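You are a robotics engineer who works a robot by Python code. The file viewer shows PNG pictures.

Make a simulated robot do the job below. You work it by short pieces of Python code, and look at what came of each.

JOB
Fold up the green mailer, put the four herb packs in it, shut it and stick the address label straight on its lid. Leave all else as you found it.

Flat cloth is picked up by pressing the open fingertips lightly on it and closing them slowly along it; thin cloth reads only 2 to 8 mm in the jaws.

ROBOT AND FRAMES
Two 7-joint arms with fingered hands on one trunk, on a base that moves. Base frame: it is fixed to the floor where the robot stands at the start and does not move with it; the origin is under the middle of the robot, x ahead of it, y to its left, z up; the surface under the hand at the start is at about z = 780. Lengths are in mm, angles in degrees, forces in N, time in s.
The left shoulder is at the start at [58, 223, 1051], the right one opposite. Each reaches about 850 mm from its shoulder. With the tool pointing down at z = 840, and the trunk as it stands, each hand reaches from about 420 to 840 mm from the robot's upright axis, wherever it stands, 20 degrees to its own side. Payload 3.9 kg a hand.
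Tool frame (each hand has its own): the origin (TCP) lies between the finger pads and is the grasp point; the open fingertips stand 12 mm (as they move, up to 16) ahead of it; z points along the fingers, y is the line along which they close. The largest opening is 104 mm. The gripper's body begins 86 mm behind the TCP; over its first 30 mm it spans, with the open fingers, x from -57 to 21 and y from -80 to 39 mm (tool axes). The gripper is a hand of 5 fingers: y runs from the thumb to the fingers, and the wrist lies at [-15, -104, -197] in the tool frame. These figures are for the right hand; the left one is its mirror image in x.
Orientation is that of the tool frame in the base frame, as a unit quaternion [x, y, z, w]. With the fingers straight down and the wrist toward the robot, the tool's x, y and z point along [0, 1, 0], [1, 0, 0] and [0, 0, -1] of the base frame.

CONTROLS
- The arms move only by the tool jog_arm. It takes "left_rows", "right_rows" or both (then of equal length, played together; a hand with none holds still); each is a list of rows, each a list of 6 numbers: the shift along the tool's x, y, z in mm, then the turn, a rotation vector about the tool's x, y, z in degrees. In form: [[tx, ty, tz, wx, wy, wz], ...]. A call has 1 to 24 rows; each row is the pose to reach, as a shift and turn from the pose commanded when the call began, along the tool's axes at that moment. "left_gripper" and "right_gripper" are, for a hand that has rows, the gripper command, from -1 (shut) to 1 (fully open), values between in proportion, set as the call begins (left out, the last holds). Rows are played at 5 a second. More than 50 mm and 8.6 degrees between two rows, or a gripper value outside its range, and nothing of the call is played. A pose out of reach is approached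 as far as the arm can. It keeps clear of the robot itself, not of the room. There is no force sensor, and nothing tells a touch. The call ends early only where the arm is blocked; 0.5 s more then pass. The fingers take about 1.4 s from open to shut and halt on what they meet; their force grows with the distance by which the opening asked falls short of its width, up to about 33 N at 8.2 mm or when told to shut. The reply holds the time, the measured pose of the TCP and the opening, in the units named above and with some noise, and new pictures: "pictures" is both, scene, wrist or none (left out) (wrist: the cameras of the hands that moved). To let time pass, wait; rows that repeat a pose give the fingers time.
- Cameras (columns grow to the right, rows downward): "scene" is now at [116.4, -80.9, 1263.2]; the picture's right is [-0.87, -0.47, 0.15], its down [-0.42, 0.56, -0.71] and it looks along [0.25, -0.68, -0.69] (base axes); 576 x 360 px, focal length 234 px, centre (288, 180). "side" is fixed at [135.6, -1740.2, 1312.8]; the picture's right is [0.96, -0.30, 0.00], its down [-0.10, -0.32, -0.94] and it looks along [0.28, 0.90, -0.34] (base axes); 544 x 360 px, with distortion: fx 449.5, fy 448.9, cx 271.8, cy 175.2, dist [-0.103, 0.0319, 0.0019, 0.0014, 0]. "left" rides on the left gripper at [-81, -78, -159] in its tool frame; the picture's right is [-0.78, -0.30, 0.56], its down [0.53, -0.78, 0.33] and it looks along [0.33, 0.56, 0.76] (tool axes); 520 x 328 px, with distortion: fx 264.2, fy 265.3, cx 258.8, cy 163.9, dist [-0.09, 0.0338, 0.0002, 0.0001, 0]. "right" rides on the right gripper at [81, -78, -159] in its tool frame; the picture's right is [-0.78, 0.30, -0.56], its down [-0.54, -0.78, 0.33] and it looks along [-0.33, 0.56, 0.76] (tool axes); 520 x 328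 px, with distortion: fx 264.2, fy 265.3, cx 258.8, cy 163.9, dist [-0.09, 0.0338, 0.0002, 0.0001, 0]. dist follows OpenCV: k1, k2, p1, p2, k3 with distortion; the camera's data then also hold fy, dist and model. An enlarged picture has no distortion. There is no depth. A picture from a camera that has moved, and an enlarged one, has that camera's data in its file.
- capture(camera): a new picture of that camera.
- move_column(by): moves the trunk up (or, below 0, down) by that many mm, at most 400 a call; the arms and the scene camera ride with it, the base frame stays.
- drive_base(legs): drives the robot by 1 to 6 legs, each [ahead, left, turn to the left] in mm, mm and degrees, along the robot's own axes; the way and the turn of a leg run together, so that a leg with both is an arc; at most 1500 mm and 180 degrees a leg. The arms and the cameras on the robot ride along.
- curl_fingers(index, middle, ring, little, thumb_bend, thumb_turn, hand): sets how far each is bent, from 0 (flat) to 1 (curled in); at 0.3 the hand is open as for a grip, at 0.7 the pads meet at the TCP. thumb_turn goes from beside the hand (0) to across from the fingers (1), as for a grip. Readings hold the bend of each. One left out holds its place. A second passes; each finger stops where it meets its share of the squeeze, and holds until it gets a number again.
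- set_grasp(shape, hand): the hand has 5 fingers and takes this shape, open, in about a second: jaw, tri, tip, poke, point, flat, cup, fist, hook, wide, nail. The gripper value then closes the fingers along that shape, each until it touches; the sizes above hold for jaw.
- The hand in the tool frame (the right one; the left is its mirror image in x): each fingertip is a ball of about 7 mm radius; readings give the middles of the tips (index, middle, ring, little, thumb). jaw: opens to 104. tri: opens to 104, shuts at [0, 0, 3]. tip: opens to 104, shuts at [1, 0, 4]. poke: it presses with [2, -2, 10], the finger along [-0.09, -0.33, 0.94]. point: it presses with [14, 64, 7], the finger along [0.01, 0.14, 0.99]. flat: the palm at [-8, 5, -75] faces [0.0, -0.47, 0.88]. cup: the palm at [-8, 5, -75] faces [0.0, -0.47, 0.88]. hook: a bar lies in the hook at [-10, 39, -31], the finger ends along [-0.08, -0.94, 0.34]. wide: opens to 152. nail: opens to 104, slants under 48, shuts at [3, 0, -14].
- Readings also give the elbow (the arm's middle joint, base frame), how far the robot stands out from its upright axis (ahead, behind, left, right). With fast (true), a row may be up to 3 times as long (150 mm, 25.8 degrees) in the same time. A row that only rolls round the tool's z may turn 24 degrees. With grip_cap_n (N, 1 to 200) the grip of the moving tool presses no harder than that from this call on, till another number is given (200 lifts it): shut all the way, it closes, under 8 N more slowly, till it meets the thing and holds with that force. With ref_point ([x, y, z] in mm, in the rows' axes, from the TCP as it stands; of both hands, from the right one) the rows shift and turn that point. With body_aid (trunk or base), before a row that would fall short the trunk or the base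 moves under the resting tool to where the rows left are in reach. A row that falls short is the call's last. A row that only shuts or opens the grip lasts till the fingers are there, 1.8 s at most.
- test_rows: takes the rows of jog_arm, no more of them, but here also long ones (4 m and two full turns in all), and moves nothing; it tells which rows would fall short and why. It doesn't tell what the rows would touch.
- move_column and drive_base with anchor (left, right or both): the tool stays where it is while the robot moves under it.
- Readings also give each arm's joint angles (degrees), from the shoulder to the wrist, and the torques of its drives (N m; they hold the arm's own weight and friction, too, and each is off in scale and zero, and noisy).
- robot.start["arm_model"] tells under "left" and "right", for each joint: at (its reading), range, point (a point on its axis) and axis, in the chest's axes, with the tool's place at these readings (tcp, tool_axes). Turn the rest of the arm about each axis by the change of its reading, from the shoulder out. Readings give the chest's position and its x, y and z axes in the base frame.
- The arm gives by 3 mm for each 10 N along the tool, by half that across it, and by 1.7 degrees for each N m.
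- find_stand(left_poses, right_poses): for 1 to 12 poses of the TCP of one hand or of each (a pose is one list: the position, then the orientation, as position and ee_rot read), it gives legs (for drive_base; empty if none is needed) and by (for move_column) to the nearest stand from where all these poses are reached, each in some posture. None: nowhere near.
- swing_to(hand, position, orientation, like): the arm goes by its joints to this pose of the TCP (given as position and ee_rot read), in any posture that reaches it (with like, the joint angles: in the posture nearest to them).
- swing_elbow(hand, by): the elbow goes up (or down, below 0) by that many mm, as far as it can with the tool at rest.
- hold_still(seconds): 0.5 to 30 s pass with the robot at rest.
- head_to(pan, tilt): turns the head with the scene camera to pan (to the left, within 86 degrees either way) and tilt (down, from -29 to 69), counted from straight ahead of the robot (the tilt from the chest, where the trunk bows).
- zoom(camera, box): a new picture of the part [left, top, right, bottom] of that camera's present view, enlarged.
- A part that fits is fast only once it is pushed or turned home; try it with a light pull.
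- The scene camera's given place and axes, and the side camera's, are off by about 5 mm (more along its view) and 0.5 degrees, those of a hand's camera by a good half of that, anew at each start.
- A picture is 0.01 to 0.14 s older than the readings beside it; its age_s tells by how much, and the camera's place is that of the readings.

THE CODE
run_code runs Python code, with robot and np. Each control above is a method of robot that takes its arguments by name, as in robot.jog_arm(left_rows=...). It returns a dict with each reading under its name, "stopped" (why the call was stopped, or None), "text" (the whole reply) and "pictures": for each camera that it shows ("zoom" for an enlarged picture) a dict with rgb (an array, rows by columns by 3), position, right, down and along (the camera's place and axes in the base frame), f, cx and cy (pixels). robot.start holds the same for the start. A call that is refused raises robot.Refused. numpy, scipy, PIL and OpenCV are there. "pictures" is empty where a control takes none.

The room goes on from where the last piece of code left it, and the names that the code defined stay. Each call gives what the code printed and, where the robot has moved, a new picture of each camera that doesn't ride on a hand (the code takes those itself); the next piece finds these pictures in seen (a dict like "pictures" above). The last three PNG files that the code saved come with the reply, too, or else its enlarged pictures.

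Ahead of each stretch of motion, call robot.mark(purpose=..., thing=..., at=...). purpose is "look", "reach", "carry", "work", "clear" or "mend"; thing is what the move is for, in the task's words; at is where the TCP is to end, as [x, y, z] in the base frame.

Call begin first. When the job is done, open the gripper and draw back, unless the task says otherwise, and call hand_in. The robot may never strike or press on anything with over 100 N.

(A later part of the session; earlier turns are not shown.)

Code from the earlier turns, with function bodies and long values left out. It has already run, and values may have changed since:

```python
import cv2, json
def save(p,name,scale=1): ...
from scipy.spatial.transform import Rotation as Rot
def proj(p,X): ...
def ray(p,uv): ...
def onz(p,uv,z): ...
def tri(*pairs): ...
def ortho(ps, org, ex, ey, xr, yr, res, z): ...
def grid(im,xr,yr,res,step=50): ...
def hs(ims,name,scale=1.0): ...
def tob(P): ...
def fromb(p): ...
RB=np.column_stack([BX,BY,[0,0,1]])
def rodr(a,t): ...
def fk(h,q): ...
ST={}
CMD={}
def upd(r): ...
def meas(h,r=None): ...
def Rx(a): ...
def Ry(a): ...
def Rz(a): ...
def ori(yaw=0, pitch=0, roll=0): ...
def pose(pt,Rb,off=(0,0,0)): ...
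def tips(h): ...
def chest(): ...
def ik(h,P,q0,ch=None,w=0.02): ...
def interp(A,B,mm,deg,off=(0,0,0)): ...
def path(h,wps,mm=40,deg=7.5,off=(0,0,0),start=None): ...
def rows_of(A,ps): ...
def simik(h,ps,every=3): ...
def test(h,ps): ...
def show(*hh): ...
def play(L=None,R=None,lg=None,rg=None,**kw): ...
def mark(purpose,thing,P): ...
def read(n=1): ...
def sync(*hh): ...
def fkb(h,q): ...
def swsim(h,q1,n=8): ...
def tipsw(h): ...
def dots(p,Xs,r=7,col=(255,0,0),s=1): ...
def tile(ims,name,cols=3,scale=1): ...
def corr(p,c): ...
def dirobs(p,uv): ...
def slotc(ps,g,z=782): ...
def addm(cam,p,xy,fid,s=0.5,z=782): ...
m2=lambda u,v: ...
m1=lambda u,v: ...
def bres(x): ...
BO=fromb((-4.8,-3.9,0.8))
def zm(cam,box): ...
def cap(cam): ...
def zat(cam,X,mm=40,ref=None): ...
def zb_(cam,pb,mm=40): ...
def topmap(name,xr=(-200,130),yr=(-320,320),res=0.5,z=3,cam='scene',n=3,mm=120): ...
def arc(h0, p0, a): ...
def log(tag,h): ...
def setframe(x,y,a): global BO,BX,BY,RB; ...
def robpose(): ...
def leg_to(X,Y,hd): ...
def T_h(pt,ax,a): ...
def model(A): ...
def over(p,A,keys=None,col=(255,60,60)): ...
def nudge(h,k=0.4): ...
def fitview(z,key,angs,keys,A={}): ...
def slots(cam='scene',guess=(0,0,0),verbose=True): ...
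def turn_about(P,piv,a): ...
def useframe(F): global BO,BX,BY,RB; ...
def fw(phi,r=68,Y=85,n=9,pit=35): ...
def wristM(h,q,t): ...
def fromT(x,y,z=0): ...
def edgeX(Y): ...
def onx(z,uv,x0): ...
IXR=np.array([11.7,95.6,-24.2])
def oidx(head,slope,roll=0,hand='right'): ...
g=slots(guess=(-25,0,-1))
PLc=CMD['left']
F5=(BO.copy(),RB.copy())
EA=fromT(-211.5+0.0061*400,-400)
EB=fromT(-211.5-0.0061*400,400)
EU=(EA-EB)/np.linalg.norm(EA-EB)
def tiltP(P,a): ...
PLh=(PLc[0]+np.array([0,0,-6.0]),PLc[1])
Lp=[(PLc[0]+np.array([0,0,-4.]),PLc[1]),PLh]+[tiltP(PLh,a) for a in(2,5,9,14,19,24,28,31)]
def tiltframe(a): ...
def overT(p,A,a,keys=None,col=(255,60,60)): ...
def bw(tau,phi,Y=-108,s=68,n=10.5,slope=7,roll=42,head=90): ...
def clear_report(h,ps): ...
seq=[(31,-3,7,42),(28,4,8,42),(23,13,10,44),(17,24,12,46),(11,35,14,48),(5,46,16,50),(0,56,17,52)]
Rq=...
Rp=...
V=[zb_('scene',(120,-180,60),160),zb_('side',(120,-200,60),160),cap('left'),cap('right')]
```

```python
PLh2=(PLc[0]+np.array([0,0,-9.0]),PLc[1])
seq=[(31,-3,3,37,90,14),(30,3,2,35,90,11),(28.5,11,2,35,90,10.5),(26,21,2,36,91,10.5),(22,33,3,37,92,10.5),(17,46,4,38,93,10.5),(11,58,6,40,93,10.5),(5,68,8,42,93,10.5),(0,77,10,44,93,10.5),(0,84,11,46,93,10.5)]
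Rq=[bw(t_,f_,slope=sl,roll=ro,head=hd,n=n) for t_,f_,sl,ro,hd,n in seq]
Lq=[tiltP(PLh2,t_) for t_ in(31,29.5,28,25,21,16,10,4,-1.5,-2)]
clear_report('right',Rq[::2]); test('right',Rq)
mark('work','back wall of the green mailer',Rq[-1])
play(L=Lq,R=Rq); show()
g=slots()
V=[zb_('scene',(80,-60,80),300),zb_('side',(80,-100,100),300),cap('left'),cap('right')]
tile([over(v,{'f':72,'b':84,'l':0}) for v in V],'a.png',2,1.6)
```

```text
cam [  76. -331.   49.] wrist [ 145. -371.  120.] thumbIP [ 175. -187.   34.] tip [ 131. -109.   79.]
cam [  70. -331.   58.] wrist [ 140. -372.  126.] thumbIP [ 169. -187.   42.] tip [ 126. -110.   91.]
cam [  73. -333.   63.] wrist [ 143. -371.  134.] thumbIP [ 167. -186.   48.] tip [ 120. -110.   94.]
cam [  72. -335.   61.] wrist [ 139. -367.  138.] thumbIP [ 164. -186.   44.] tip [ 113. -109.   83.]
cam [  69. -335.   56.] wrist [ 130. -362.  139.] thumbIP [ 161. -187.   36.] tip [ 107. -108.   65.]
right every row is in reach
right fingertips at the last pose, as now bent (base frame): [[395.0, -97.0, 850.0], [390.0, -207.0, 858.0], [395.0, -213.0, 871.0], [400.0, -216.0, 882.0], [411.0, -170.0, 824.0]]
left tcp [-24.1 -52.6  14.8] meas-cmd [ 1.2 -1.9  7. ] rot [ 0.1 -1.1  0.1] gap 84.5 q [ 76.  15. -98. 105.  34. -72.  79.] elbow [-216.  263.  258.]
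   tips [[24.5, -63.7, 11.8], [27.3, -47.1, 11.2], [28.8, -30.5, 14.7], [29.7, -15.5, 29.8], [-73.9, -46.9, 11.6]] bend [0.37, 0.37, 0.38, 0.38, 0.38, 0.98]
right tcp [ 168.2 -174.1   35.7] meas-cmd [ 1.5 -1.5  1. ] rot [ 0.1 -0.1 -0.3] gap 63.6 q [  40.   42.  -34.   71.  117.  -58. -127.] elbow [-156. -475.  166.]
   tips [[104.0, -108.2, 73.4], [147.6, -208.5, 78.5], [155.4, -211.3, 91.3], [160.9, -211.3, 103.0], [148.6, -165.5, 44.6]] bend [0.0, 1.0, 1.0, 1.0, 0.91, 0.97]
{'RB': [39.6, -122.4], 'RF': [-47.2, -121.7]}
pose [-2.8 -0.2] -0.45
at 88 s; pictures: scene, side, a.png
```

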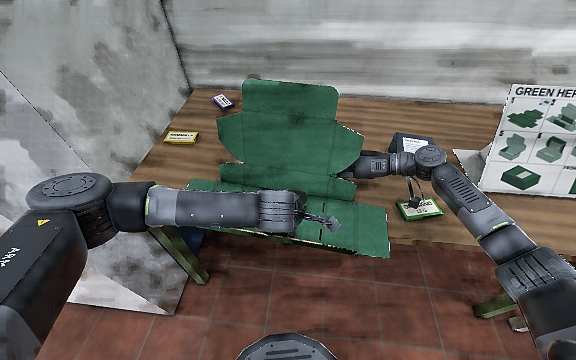

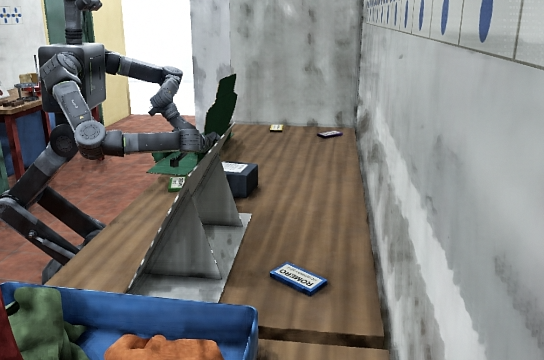

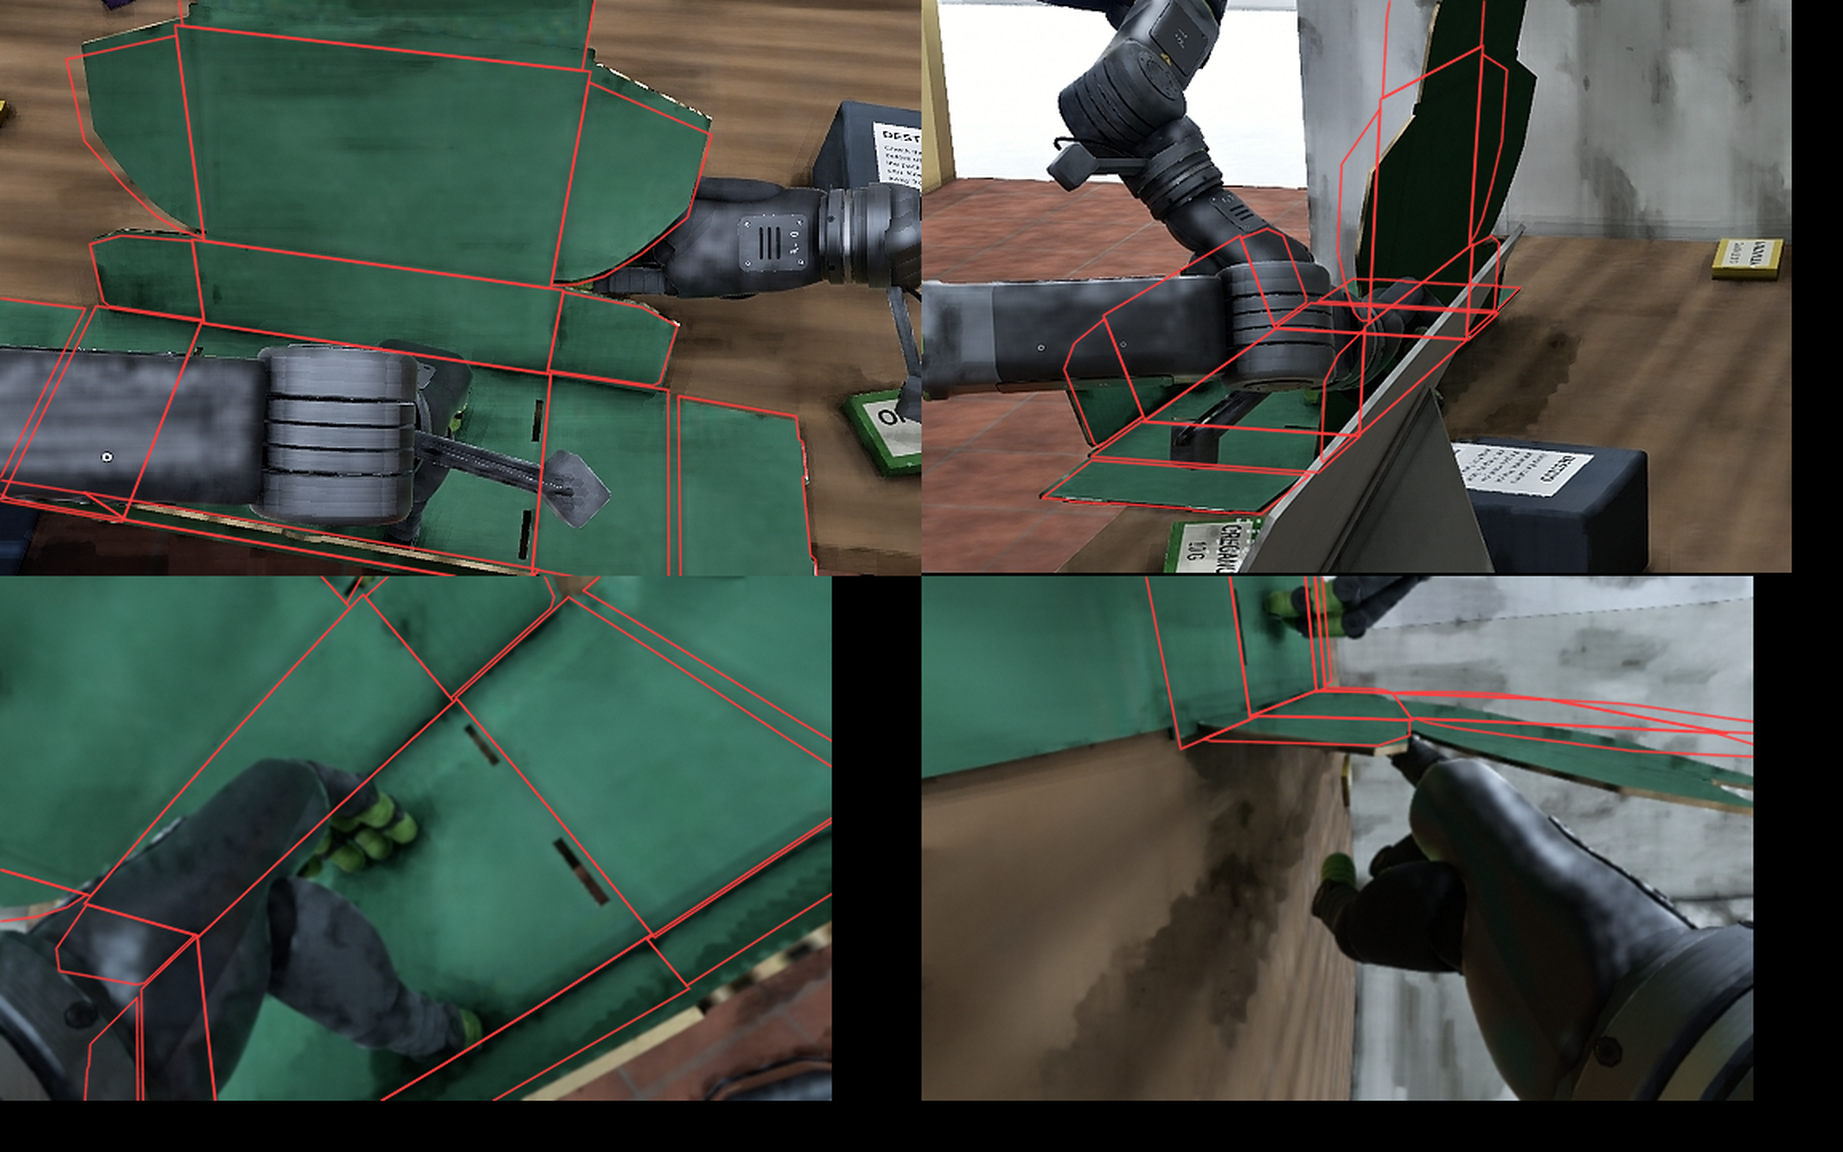

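```python
Rq=[bw(0,f_,slope=sl,roll=ro,head=92,n=9) for f_,sl,ro in((92,12,47),(100,13,48),(108,14,49),(115,15,50),(121,15,50))]
mark('work','back wall of the green mailer',Rq[-1])
play(R=Rq); show()
V=[zb_('scene',(20,-60,100),300),zb_('side',(20,-100,130),300),cap('left'),cap('right')]
tile([over(v,{'f':72,'b':116,'l':0},['b','l','t','ebR','dR','base']) for v in V],'a.png',2,1.6)
```

```text
left tcp [-24.2 -52.8  15.1] meas-cmd [ 1.1 -2.1  7.3] rot [ 0.  -1.3  0.1] gap 85.1 q [ 76.  15. -98. 105.  34. -72.  79.] elbow [-216.  263.  258.]
   tips [[24.4, -63.9, 12.3], [27.2, -47.3, 11.7], [28.7, -30.6, 15.1], [29.5, -15.7, 30.2], [-74.1, -47.1, 11.8]] bend [0.37, 0.37, 0.38, 0.38, 0.38, 0.98]
right tcp [ 125.7 -175.3   41. ] meas-cmd [ 1.9 -0.7  0.7] rot [ 0.3  0.2 -0.6] gap 72.1 q [  33.   49.  -34.   87.  112.  -50. -121.] elbow [-187. -513.  173.]
   tips [[51.3, -104.3, 78.2], [102.0, -206.8, 84.4], [108.8, -208.8, 97.9], [113.6, -208.1, 109.9], [105.6, -166.0, 48.0]] bend [0.0, 1.0, 1.0, 1.0, 0.91, 0.97]
at 89 s; pictures: scene, side, a.png
```

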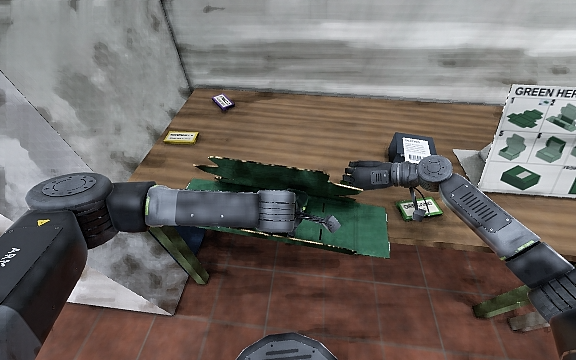

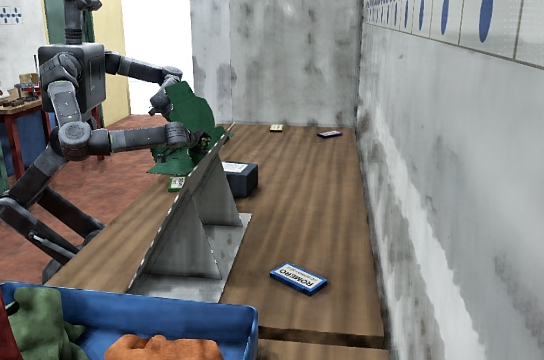

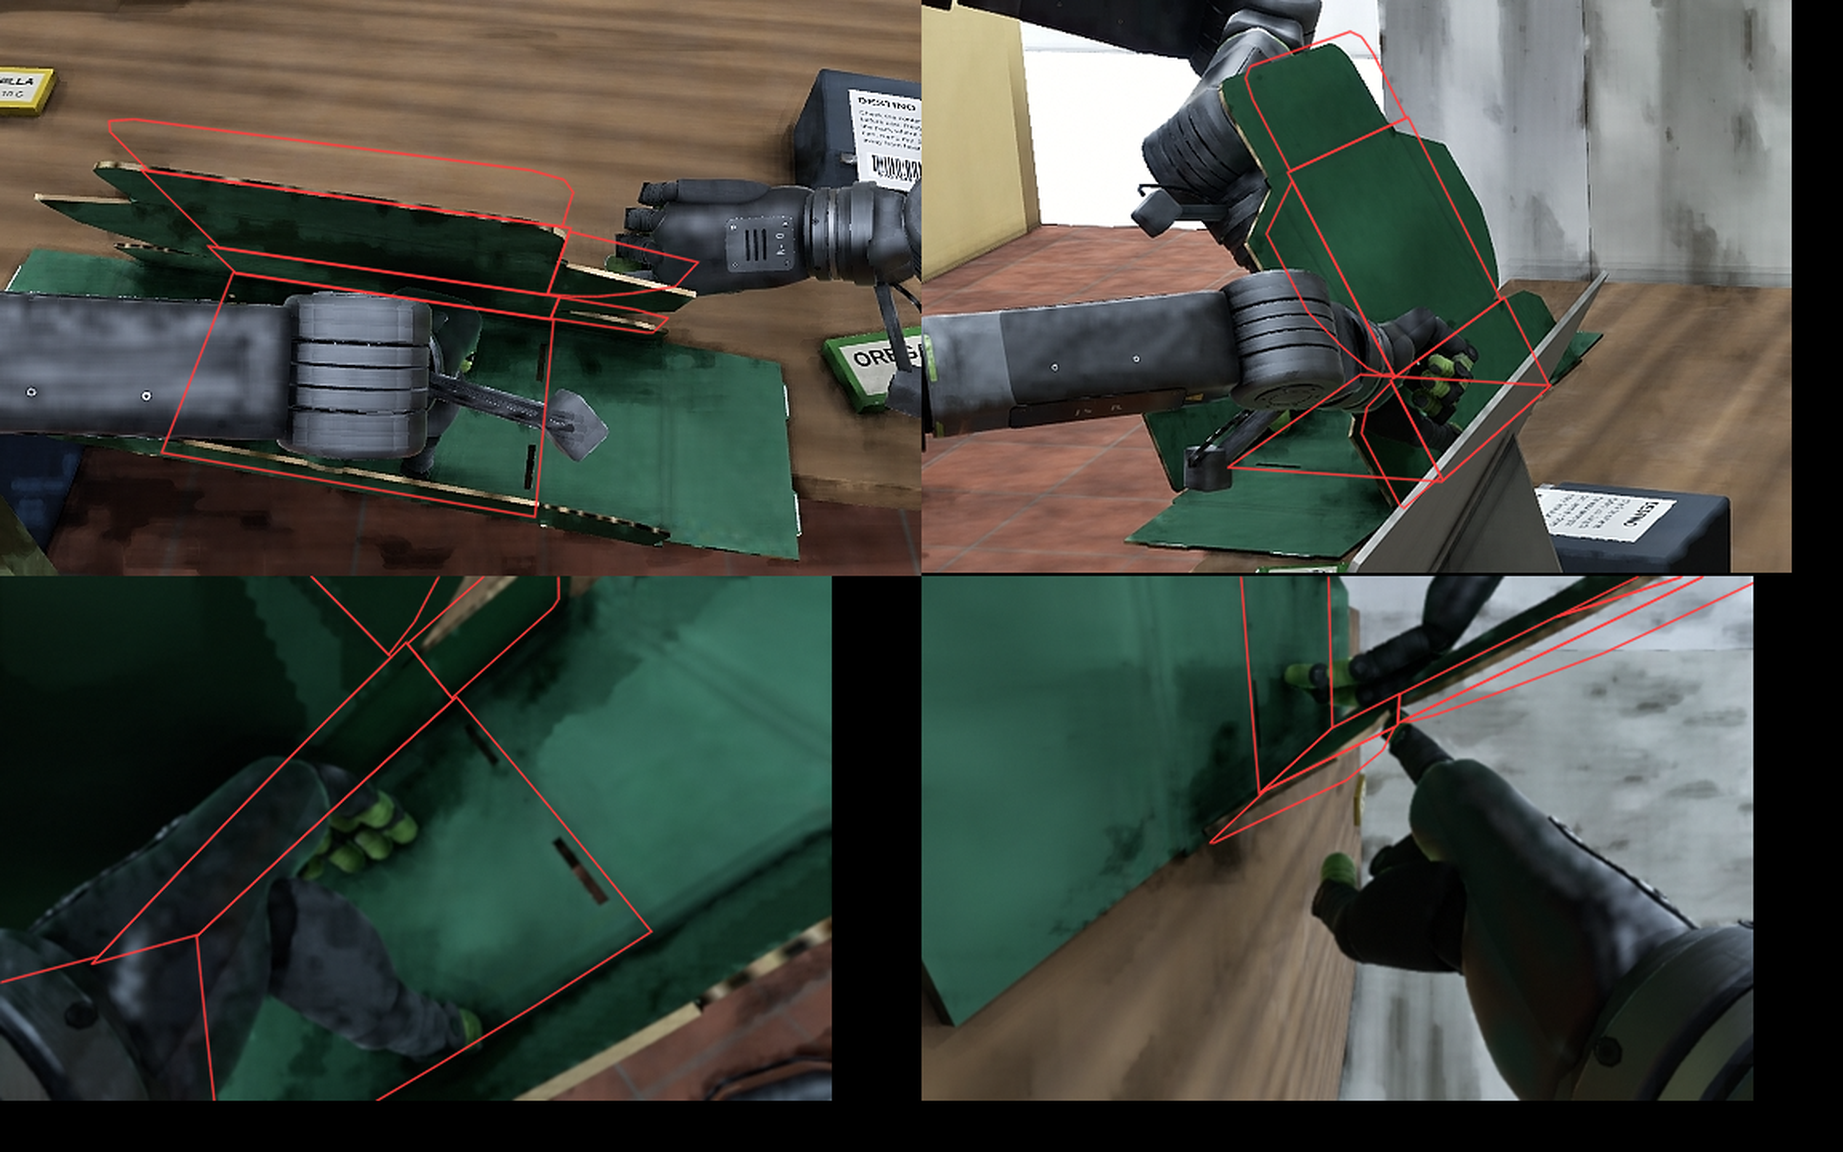

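```python
Rq=[bw(0,f_,slope=sl,roll=ro,head=92,n=10.5) for f_,sl,ro in((112,15,50),(98,15,49),(84,15,48),(70,16,47),(58,17,46),(48,18,45),(42,19,44))]
clear_report('right',Rq[-2:])
mark('clear','back wall of the green mailer',Rq[-1])
play(R=Rq); show('right'); print(ST['right_fingertips'])
g=slots(guess=(-3,0,0)); setframe(*g)
z1=zb_('side',(170,-100,130),280); z2=cap('right'); z3=zb_('scene',(150,-60,100),300)
tile([fitview(z,'b',(45,55,65),['b','l','t','ebR']) for z in(z1,z2,z3)],'a.png',2,1.6)
```

```text
cam [  94. -334.   66.] wrist [ 153. -350.  153.] thumbIP [ 188. -191.   28.] tip [ 135. -108.   45.]
cam [  97. -333.   65.] wrist [ 157. -348.  152.] thumbIP [ 192. -192.   23.] tip [ 139. -108.   39.]
right tcp [ 203.6 -180.1   14.6] meas-cmd [-0.5 -1.6  1. ] rot [ 0.3 -0.1 -0.1] gap 63.8 q [  48.   38.  -38.   59.  109.  -62. -125.] elbow [-127. -448.  178.]
   tips [[139.3, -108.7, 42.2], [183.4, -207.8, 62.2], [191.5, -209.0, 75.1], [197.3, -207.5, 86.6], [184.4, -169.8, 22.7]] bend [0.0, 1.0, 1.0, 1.0, 0.91, 0.97]
[[9.8, 96.4, -24.7], [-10.3, -7.1, -57.3], [-24.2, -9.7, -62.9], [-36.3, -9.2, -67.6], [5.7, 19.1, -11.9]]
{'RB': [39.3, -122.4], 'RF': [-47.4, -121.8]}
pose [-3.2 -0.2] -0.4
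at 91 s; pictures: scene, side, a.png
```

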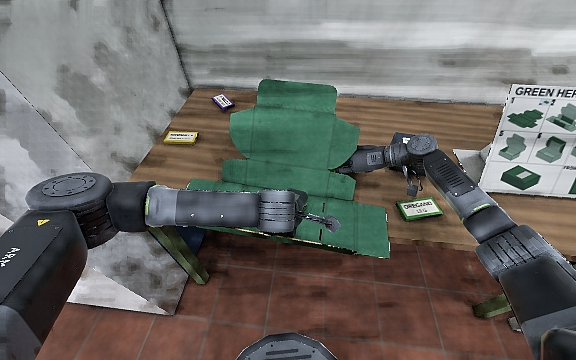

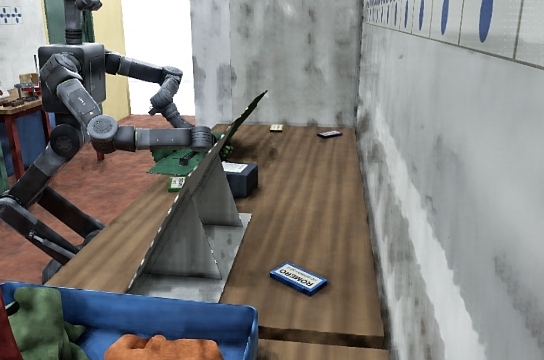

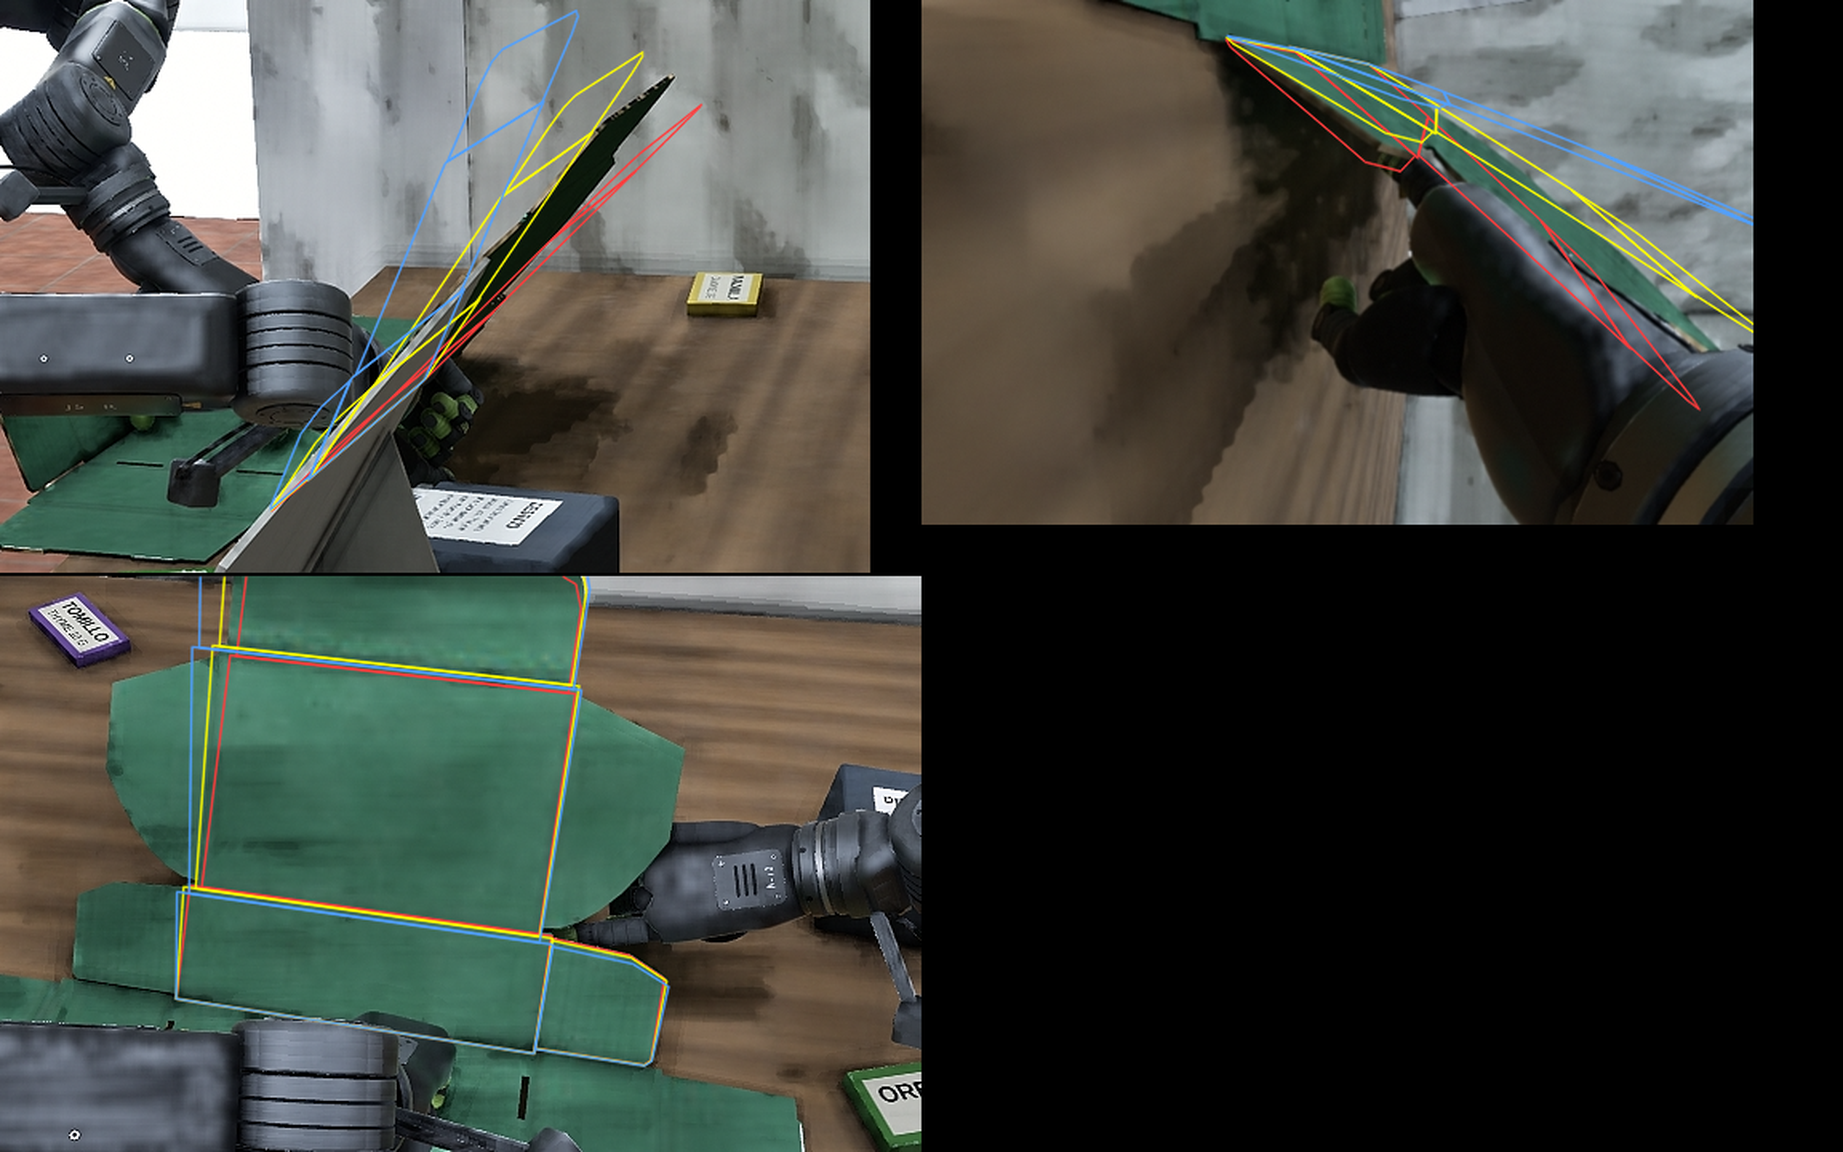

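```python
def earpt(front,sg,phi,beta,s,r=62,n=9):
    a=np.radians(phi);b=np.radians(beta); k=-1 if front else 1
    u=np.array([k*np.cos(a),0,np.sin(a)]); nn=np.array([-k*np.sin(a),0,np.cos(a)]); Y=np.array([0,sg,0.])
    e=Y*np.cos(b)+nn*np.sin(b); m=-nn*np.cos(b)+Y*np.sin(b)
    return np.array([k*81.5,sg*125.5,1.5])+s*u+r*e+n*m
IXR=np.array([11,96,-24.5])
Rp=path('right',[pose((137,-150,35),oidx(91,21,44),IXR),pose(earpt(0,-1,50,0,50,62,15),oidx(88,27,45),IXR)],mm=22,off=IXR)
sq=[(10,48,28,44),(25,45,29,40),(42,42,30,35),(60,39,30,30),(78,36,30,25),(95,33,30,20),(110,31,30,16),(123,30,30,13),(133,30,30,12),(141,30,30,12)]
Rq=[pose(earpt(0,-1,51,b,s_),oidx(88,sl,ro),IXR) for b,s_,sl,ro in sq]
clear_report('right',Rp[::2]+Rq[::2]); test('right',Rp+Rq)
mark('work','right back ear of the green mailer',Rq[-1])
play(R=Rp+Rq); show('right')
V=[zb_('scene',(80,-110,50),130),zb_('side',(80,-110,50),130),zb_('left',(80,-100,50),130),cap('right')]
tile([over(v,{'b':50,'ebR':141},['b','ebR']) for v in V],'a.png',2,1.6)
```

```text
cam [  99. -346.   66.] wrist [ 159. -360.  153.] thumbIP [ 194. -205.   22.] tip [ 141. -121.   38.]
cam [  91. -374.   68.] wrist [ 151. -386.  155.] thumbIP [ 188. -236.   21.] tip [ 137. -150.   35.]
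cam [  69. -404.   85.] wrist [ 127. -410.  174.] thumbIP [ 173. -276.   26.] tip [ 125. -188.   30.]
cam [  53. -404.  100.] wrist [ 112. -408.  188.] thumbIP [ 157. -277.   36.] tip [ 110. -188.   40.]
cam [  17. -386.  130.] wrist [  87. -394.  210.] thumbIP [ 120. -270.   49.] tip [  81. -178.   56.]
cam [ -12. -351.  150.] wrist [  69. -365.  218.] thumbIP [  88. -243.   54.] tip [  58. -147.   66.]
cam [ -21. -311.  156.] wrist [  67. -332.  213.] thumbIP [  73. -210.   48.] tip [  53. -113.   64.]
cam [ -15. -286.  154.] wrist [  75. -310.  205.] thumbIP [  76. -188.   40.] tip [ 60. -90.  57.]
right every row is in reach
right fingertips at the last pose, as now bent (base frame): [[377.0, -59.0, 835.0], [345.0, -161.0, 857.0], [356.0, -169.0, 865.0], [365.0, -175.0, 871.0], [351.0, -129.0, 813.0]]
right tcp [  85.8 -170.7   23.8] meas-cmd [-2.7  2.8  4.2] rot [0.9 0.2 0.1] gap 63.3 q [ 47.  50. -49.  91.  95. -57. -62.] elbow [-144. -506.  206.]
   tips [[55.2, -81.9, 57.3], [87.1, -186.0, 80.4], [100.1, -188.5, 88.0], [111.1, -187.9, 94.8], [76.5, -154.2, 37.1]] bend [0.0, 1.0, 1.0, 1.0, 0.91, 0.97]
at 95 s; pictures: scene, side, a.png
```

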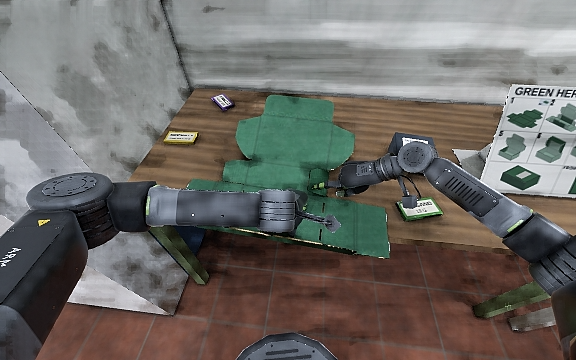

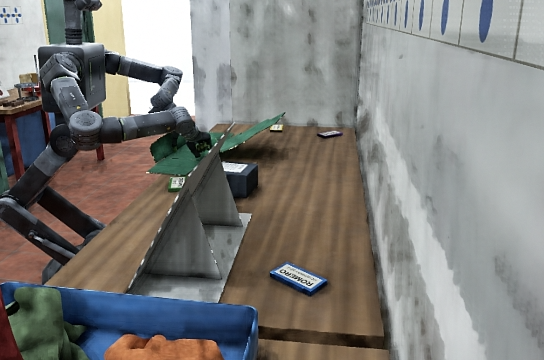

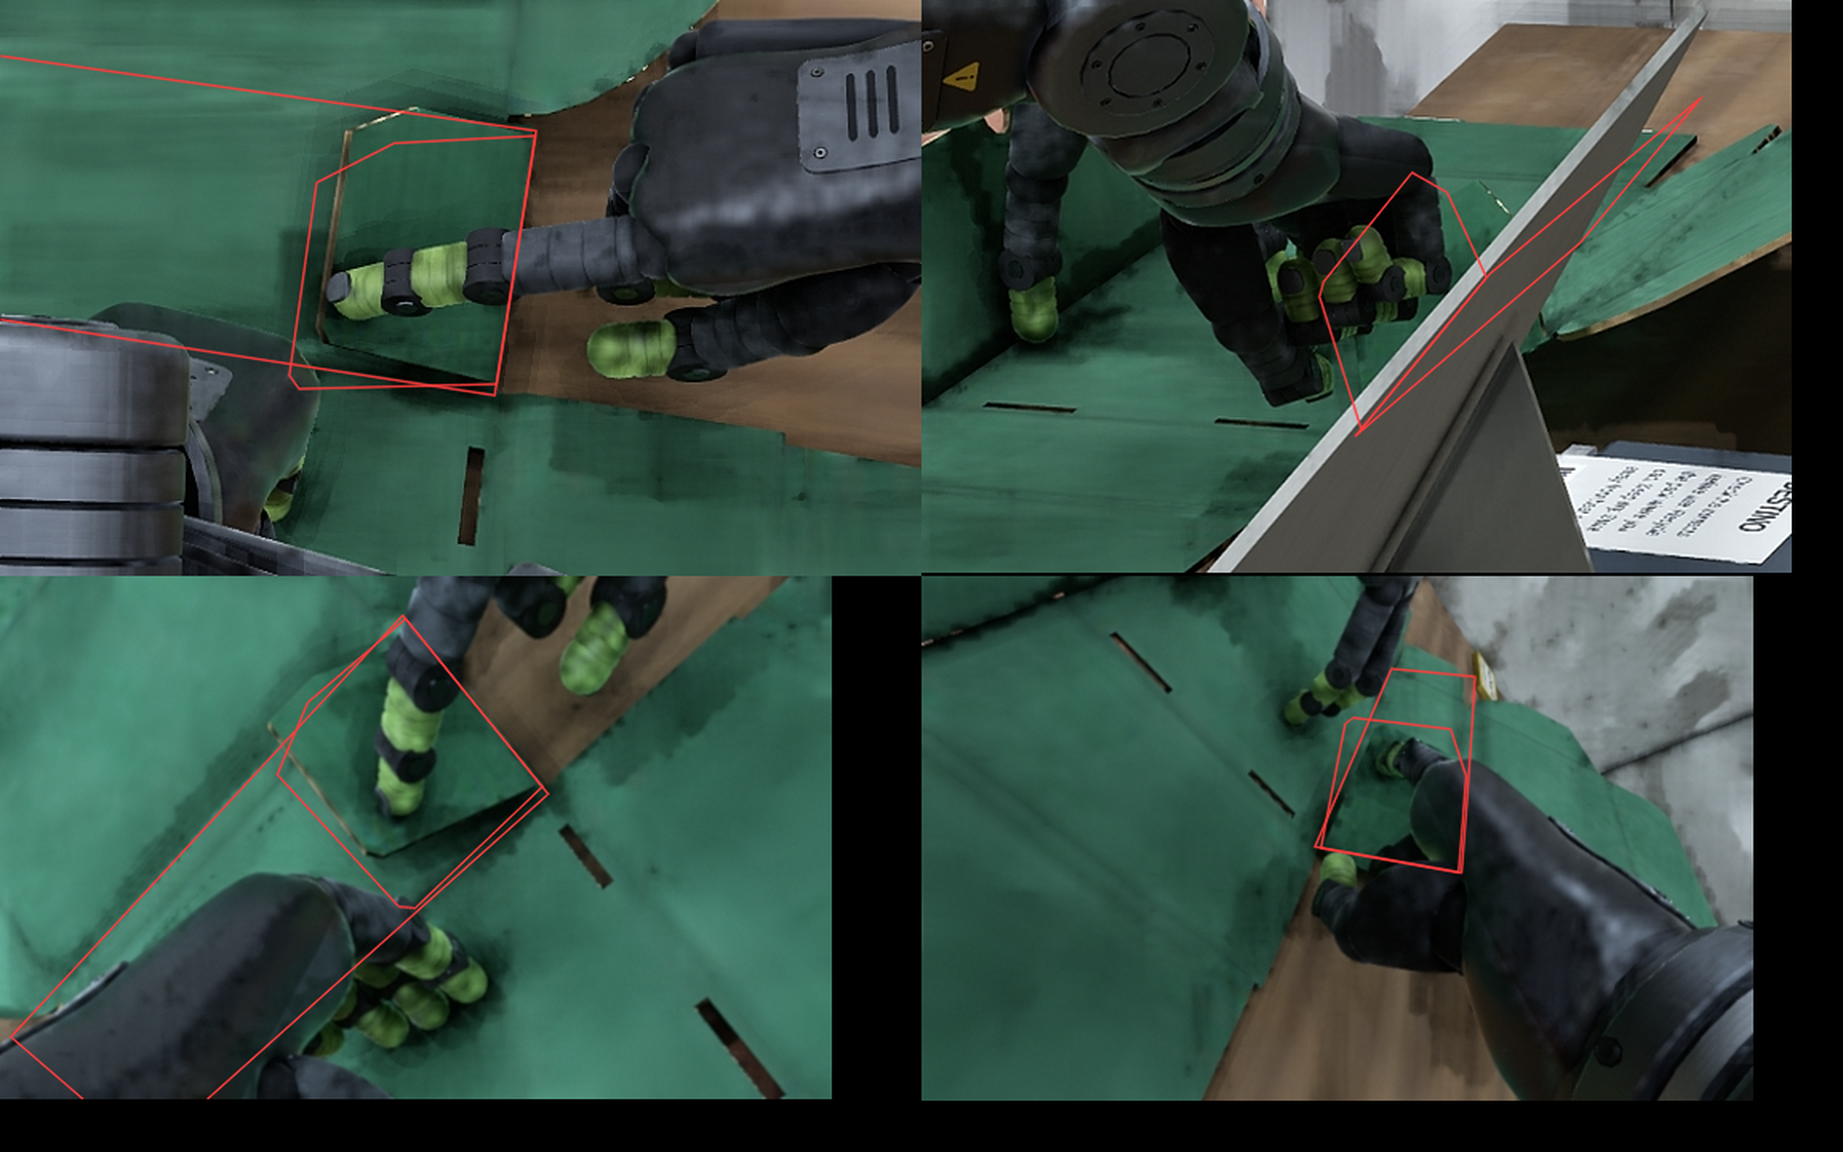

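```python
z=zb_('left',(80,-100,50),130); tile([fitview(z,'ebR',(120,130,140),['b','ebR'],{'b':27}),fitview(zb_('side',(200,-100,70),250),'b',(20,25,30),['b','l','t'])],'b.png',2,1.6)
Rq=[pose(earpt(0,-1,50,b,s_),oidx(88,30,ro),IXR) for b,s_,ro in((128,30,12),(112,30,12),(95,30,12))]+[pose((56,-165,72),oidx(88,30,12),IXR),pose((45,-205,85),oidx(88,30,10),IXR)]
mark('clear','right back ear of the green mailer',Rq[-1])
play(R=Rq); show('right')
tile([fitview(zb_('left',(80,-130,50),130),'ebR',(50,60,70),['b','ebR'],{'b':42}),fitview(zb_('scene',(80,-130,50),130),'ebR',(50,60,70),['b','ebR'],{'b':42}),fitview(zb_('side',(200,-100,70),250),'b',(30,40,50),['b','l','t'])],'a.png',2,1.6)
```

```text
right tcp [  67.9 -295.8   49.3] meas-cmd [ 1.6  0.1 -0.8] rot [ 0.2 -0.3  0. ] gap 64.0 q [ 39.  68. -42.  94. 111. -60. -74.] elbow [-201. -582.  257.]
   tips [[45.7, -203.8, 85.2], [70.2, -310.5, 106.0], [83.3, -313.1, 113.3], [94.5, -312.7, 119.9], [59.1, -278.9, 62.6]] bend [0.0, 1.0, 1.0, 1.0, 0.91, 0.97]
at 98 s; pictures: scene, side, b.png, a.png
```

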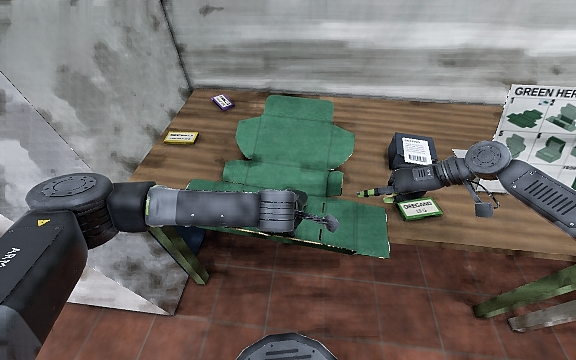

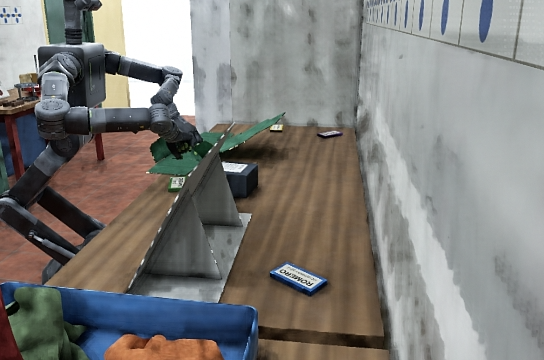

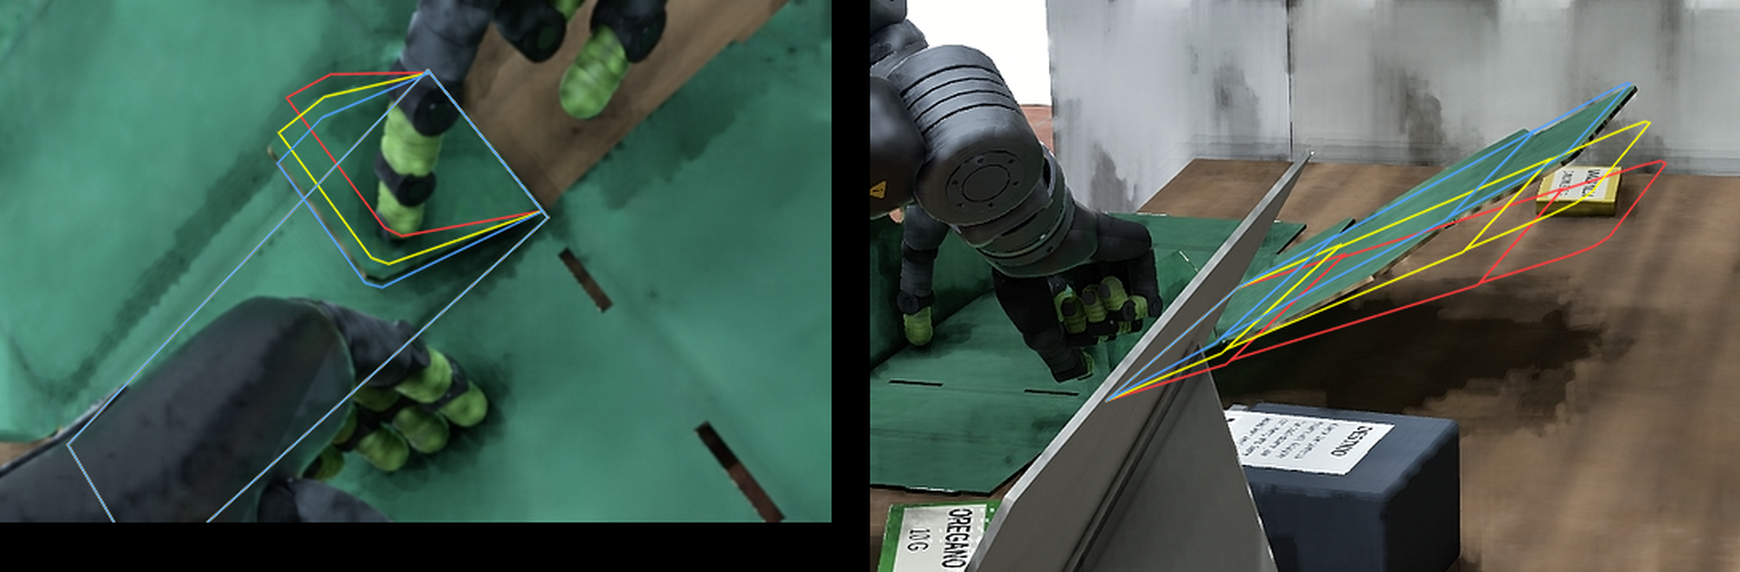

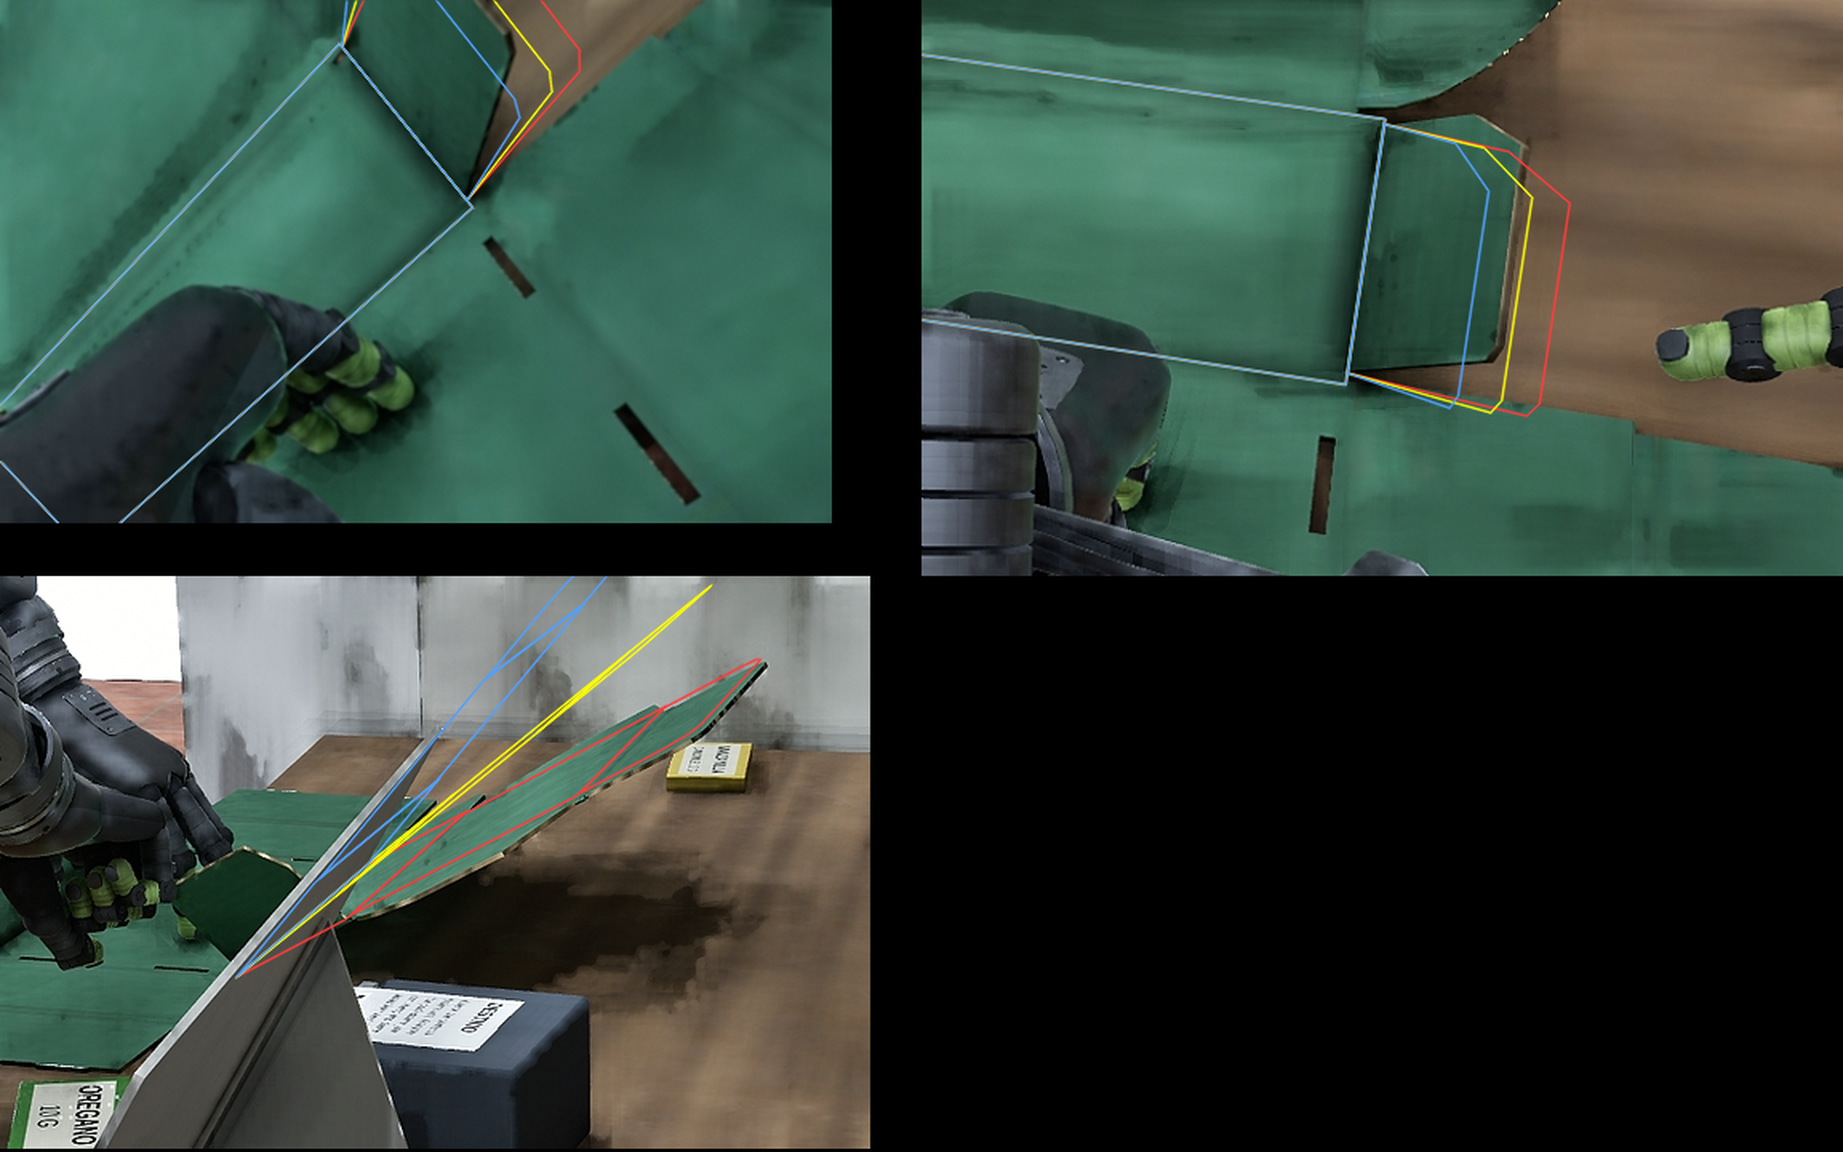

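```python
def rotb(p,a):
    d=np.array([p[0]-81.5,p[2]-1.5]);a=np.radians(a); return np.array([81.5+d[0]*np.cos(a)-d[1]*np.sin(a),p[1],1.5+d[0]*np.sin(a)+d[1]*np.cos(a)])
O=oidx(88,20,5); p0=np.array([134,-126,71.])
Rp=path('right',[pose((120,-195,85),oidx(88,24,8),IXR),pose((146,-175,80),O,IXR),pose((144,-126,76),O,IXR)],mm=30,off=IXR)+[pose(rotb(p0,a),O,IXR) for a in(0,8,16,24,30)]
Rp+=[pose(rotb(p0,24)+(4,-25,10),O,IXR),pose((100,-200,105),oidx(86,24,5),IXR)]
clear_report('right',Rp[::3]); test('right',Rp)
mark('mend','back wall of the green mailer',Rp[-3])
play(R=Rp); show('right')
tile([fitview(zb_('side',(200,-100,110),260),'b',(40,50,60),['b','l','t']),fitview(zb_('scene',(60,-130,50),160),'ebR',(50,60,70),['b','ebR'],{'b':50})],'a.png',2,1.6)
```

```text
cam [  -6. -399.  177.] wrist [  86. -427.  224.] thumbIP [  82. -299.   63.] tip [  70. -202.   85.]
cam [  56. -390.  157.] wrist [ 149. -424.  196.] thumbIP [ 142. -280.   50.] tip [ 133. -185.   82.]
cam [  67. -333.  144.] wrist [ 160. -369.  180.] thumbIP [ 152. -220.   40.] tip [ 144. -126.   76.]
cam [  36. -333.  151.] wrist [ 129. -369.  187.] thumbIP [ 120. -220.   47.] tip [ 113. -126.   83.]
cam [  28. -358.  165.] wrist [ 121. -394.  201.] thumbIP [ 113. -245.   60.] tip [ 105. -151.   96.]
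right every row is in reach
right fingertips at the last pose, as now bent (base frame): [[348.0, -176.0, 886.0], [310.0, -280.0, 894.0], [319.0, -290.0, 900.0], [329.0, -297.0, 905.0], [317.0, -242.0, 855.0]]
Traceback (most recent call last):
  File "code60", line 9, in <module>
    play(R=Rp); show('right')
    ~~~~^^^^^^
  File "code9", line 84, in play
    r=upd(robot.jog_arm(**a))
          ~~~~~~~~~~~~~^^^^^
Refused: row 14 steps farther than a row can; nothing moved
at 98 s; pictures: scene, side
```

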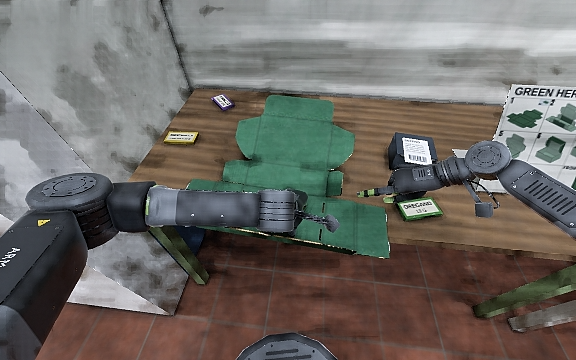

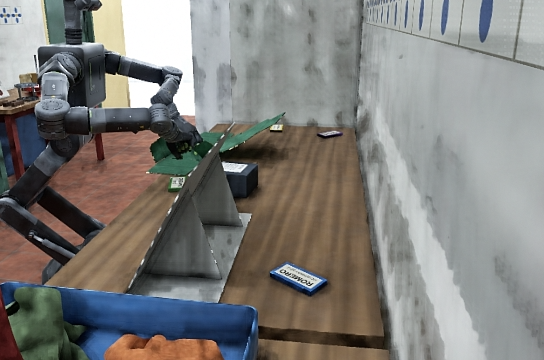

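```python
_play=play
def play(L=None,R=None,**kw):
    d={k:list(v) for k,v in(('left',L),('right',R)) if v}
    n=max(len(v) for v in d.values())
    for v in d.values(): v+=[v[-1]]*(n-len(v))
    out={h:[] for h in d}; cur={h:CMD[h] for h in d}
    for i in range(n):
        m=1
        for h in d:
            A,B=cur[h],d[h][i]
            m=max(m,int(np.ceil(max(np.linalg.norm(A[0]-B[0])/48,np.degrees(np.linalg.norm(Rot.from_matrix(A[1].T@B[1]).as_rotvec()))/8.3))))
        for h in d:
            A,B=cur[h],d[h][i]; rv=Rot.from_matrix(A[1].T@B[1]).as_rotvec()
            out[h]+=[(A[0]+(B[0]-A[0])*k/m,A[1]@Rot.from_rotvec(rv*k/m).as_matrix()) for k in range(1,m+1)]; cur[h]=B
    return _play(L=out.get('left'),R=out.get('right'),**kw)
play(R=Rp); show('right')
tile([fitview(zb_('side',(200,-100,110),260),'b',(40,50,60),['b','l','t']),fitview(zb_('scene',(60,-130,50),160),'ebR',(50,60,70),['b','ebR'],{'b':50})],'a.png',2,1.6)
```

```text
right tcp [ 112.8 -286.6   58.2] meas-cmd [ 1.1  1.2 -1. ] rot [ 0.4  0.1 -0. ] gap 63.9 q [ 44.  61. -41.  81. 115. -66. -75.] elbow [-173. -549.  239.]
   tips [[100.4, -198.7, 104.7], [118.1, -307.8, 112.6], [131.4, -312.1, 118.5], [143.1, -313.2, 124.1], [106.4, -270.7, 73.9]] bend [0.0, 1.0, 1.0, 1.0, 0.91, 0.97]
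at 101 s; pictures: scene, side, a.png
```

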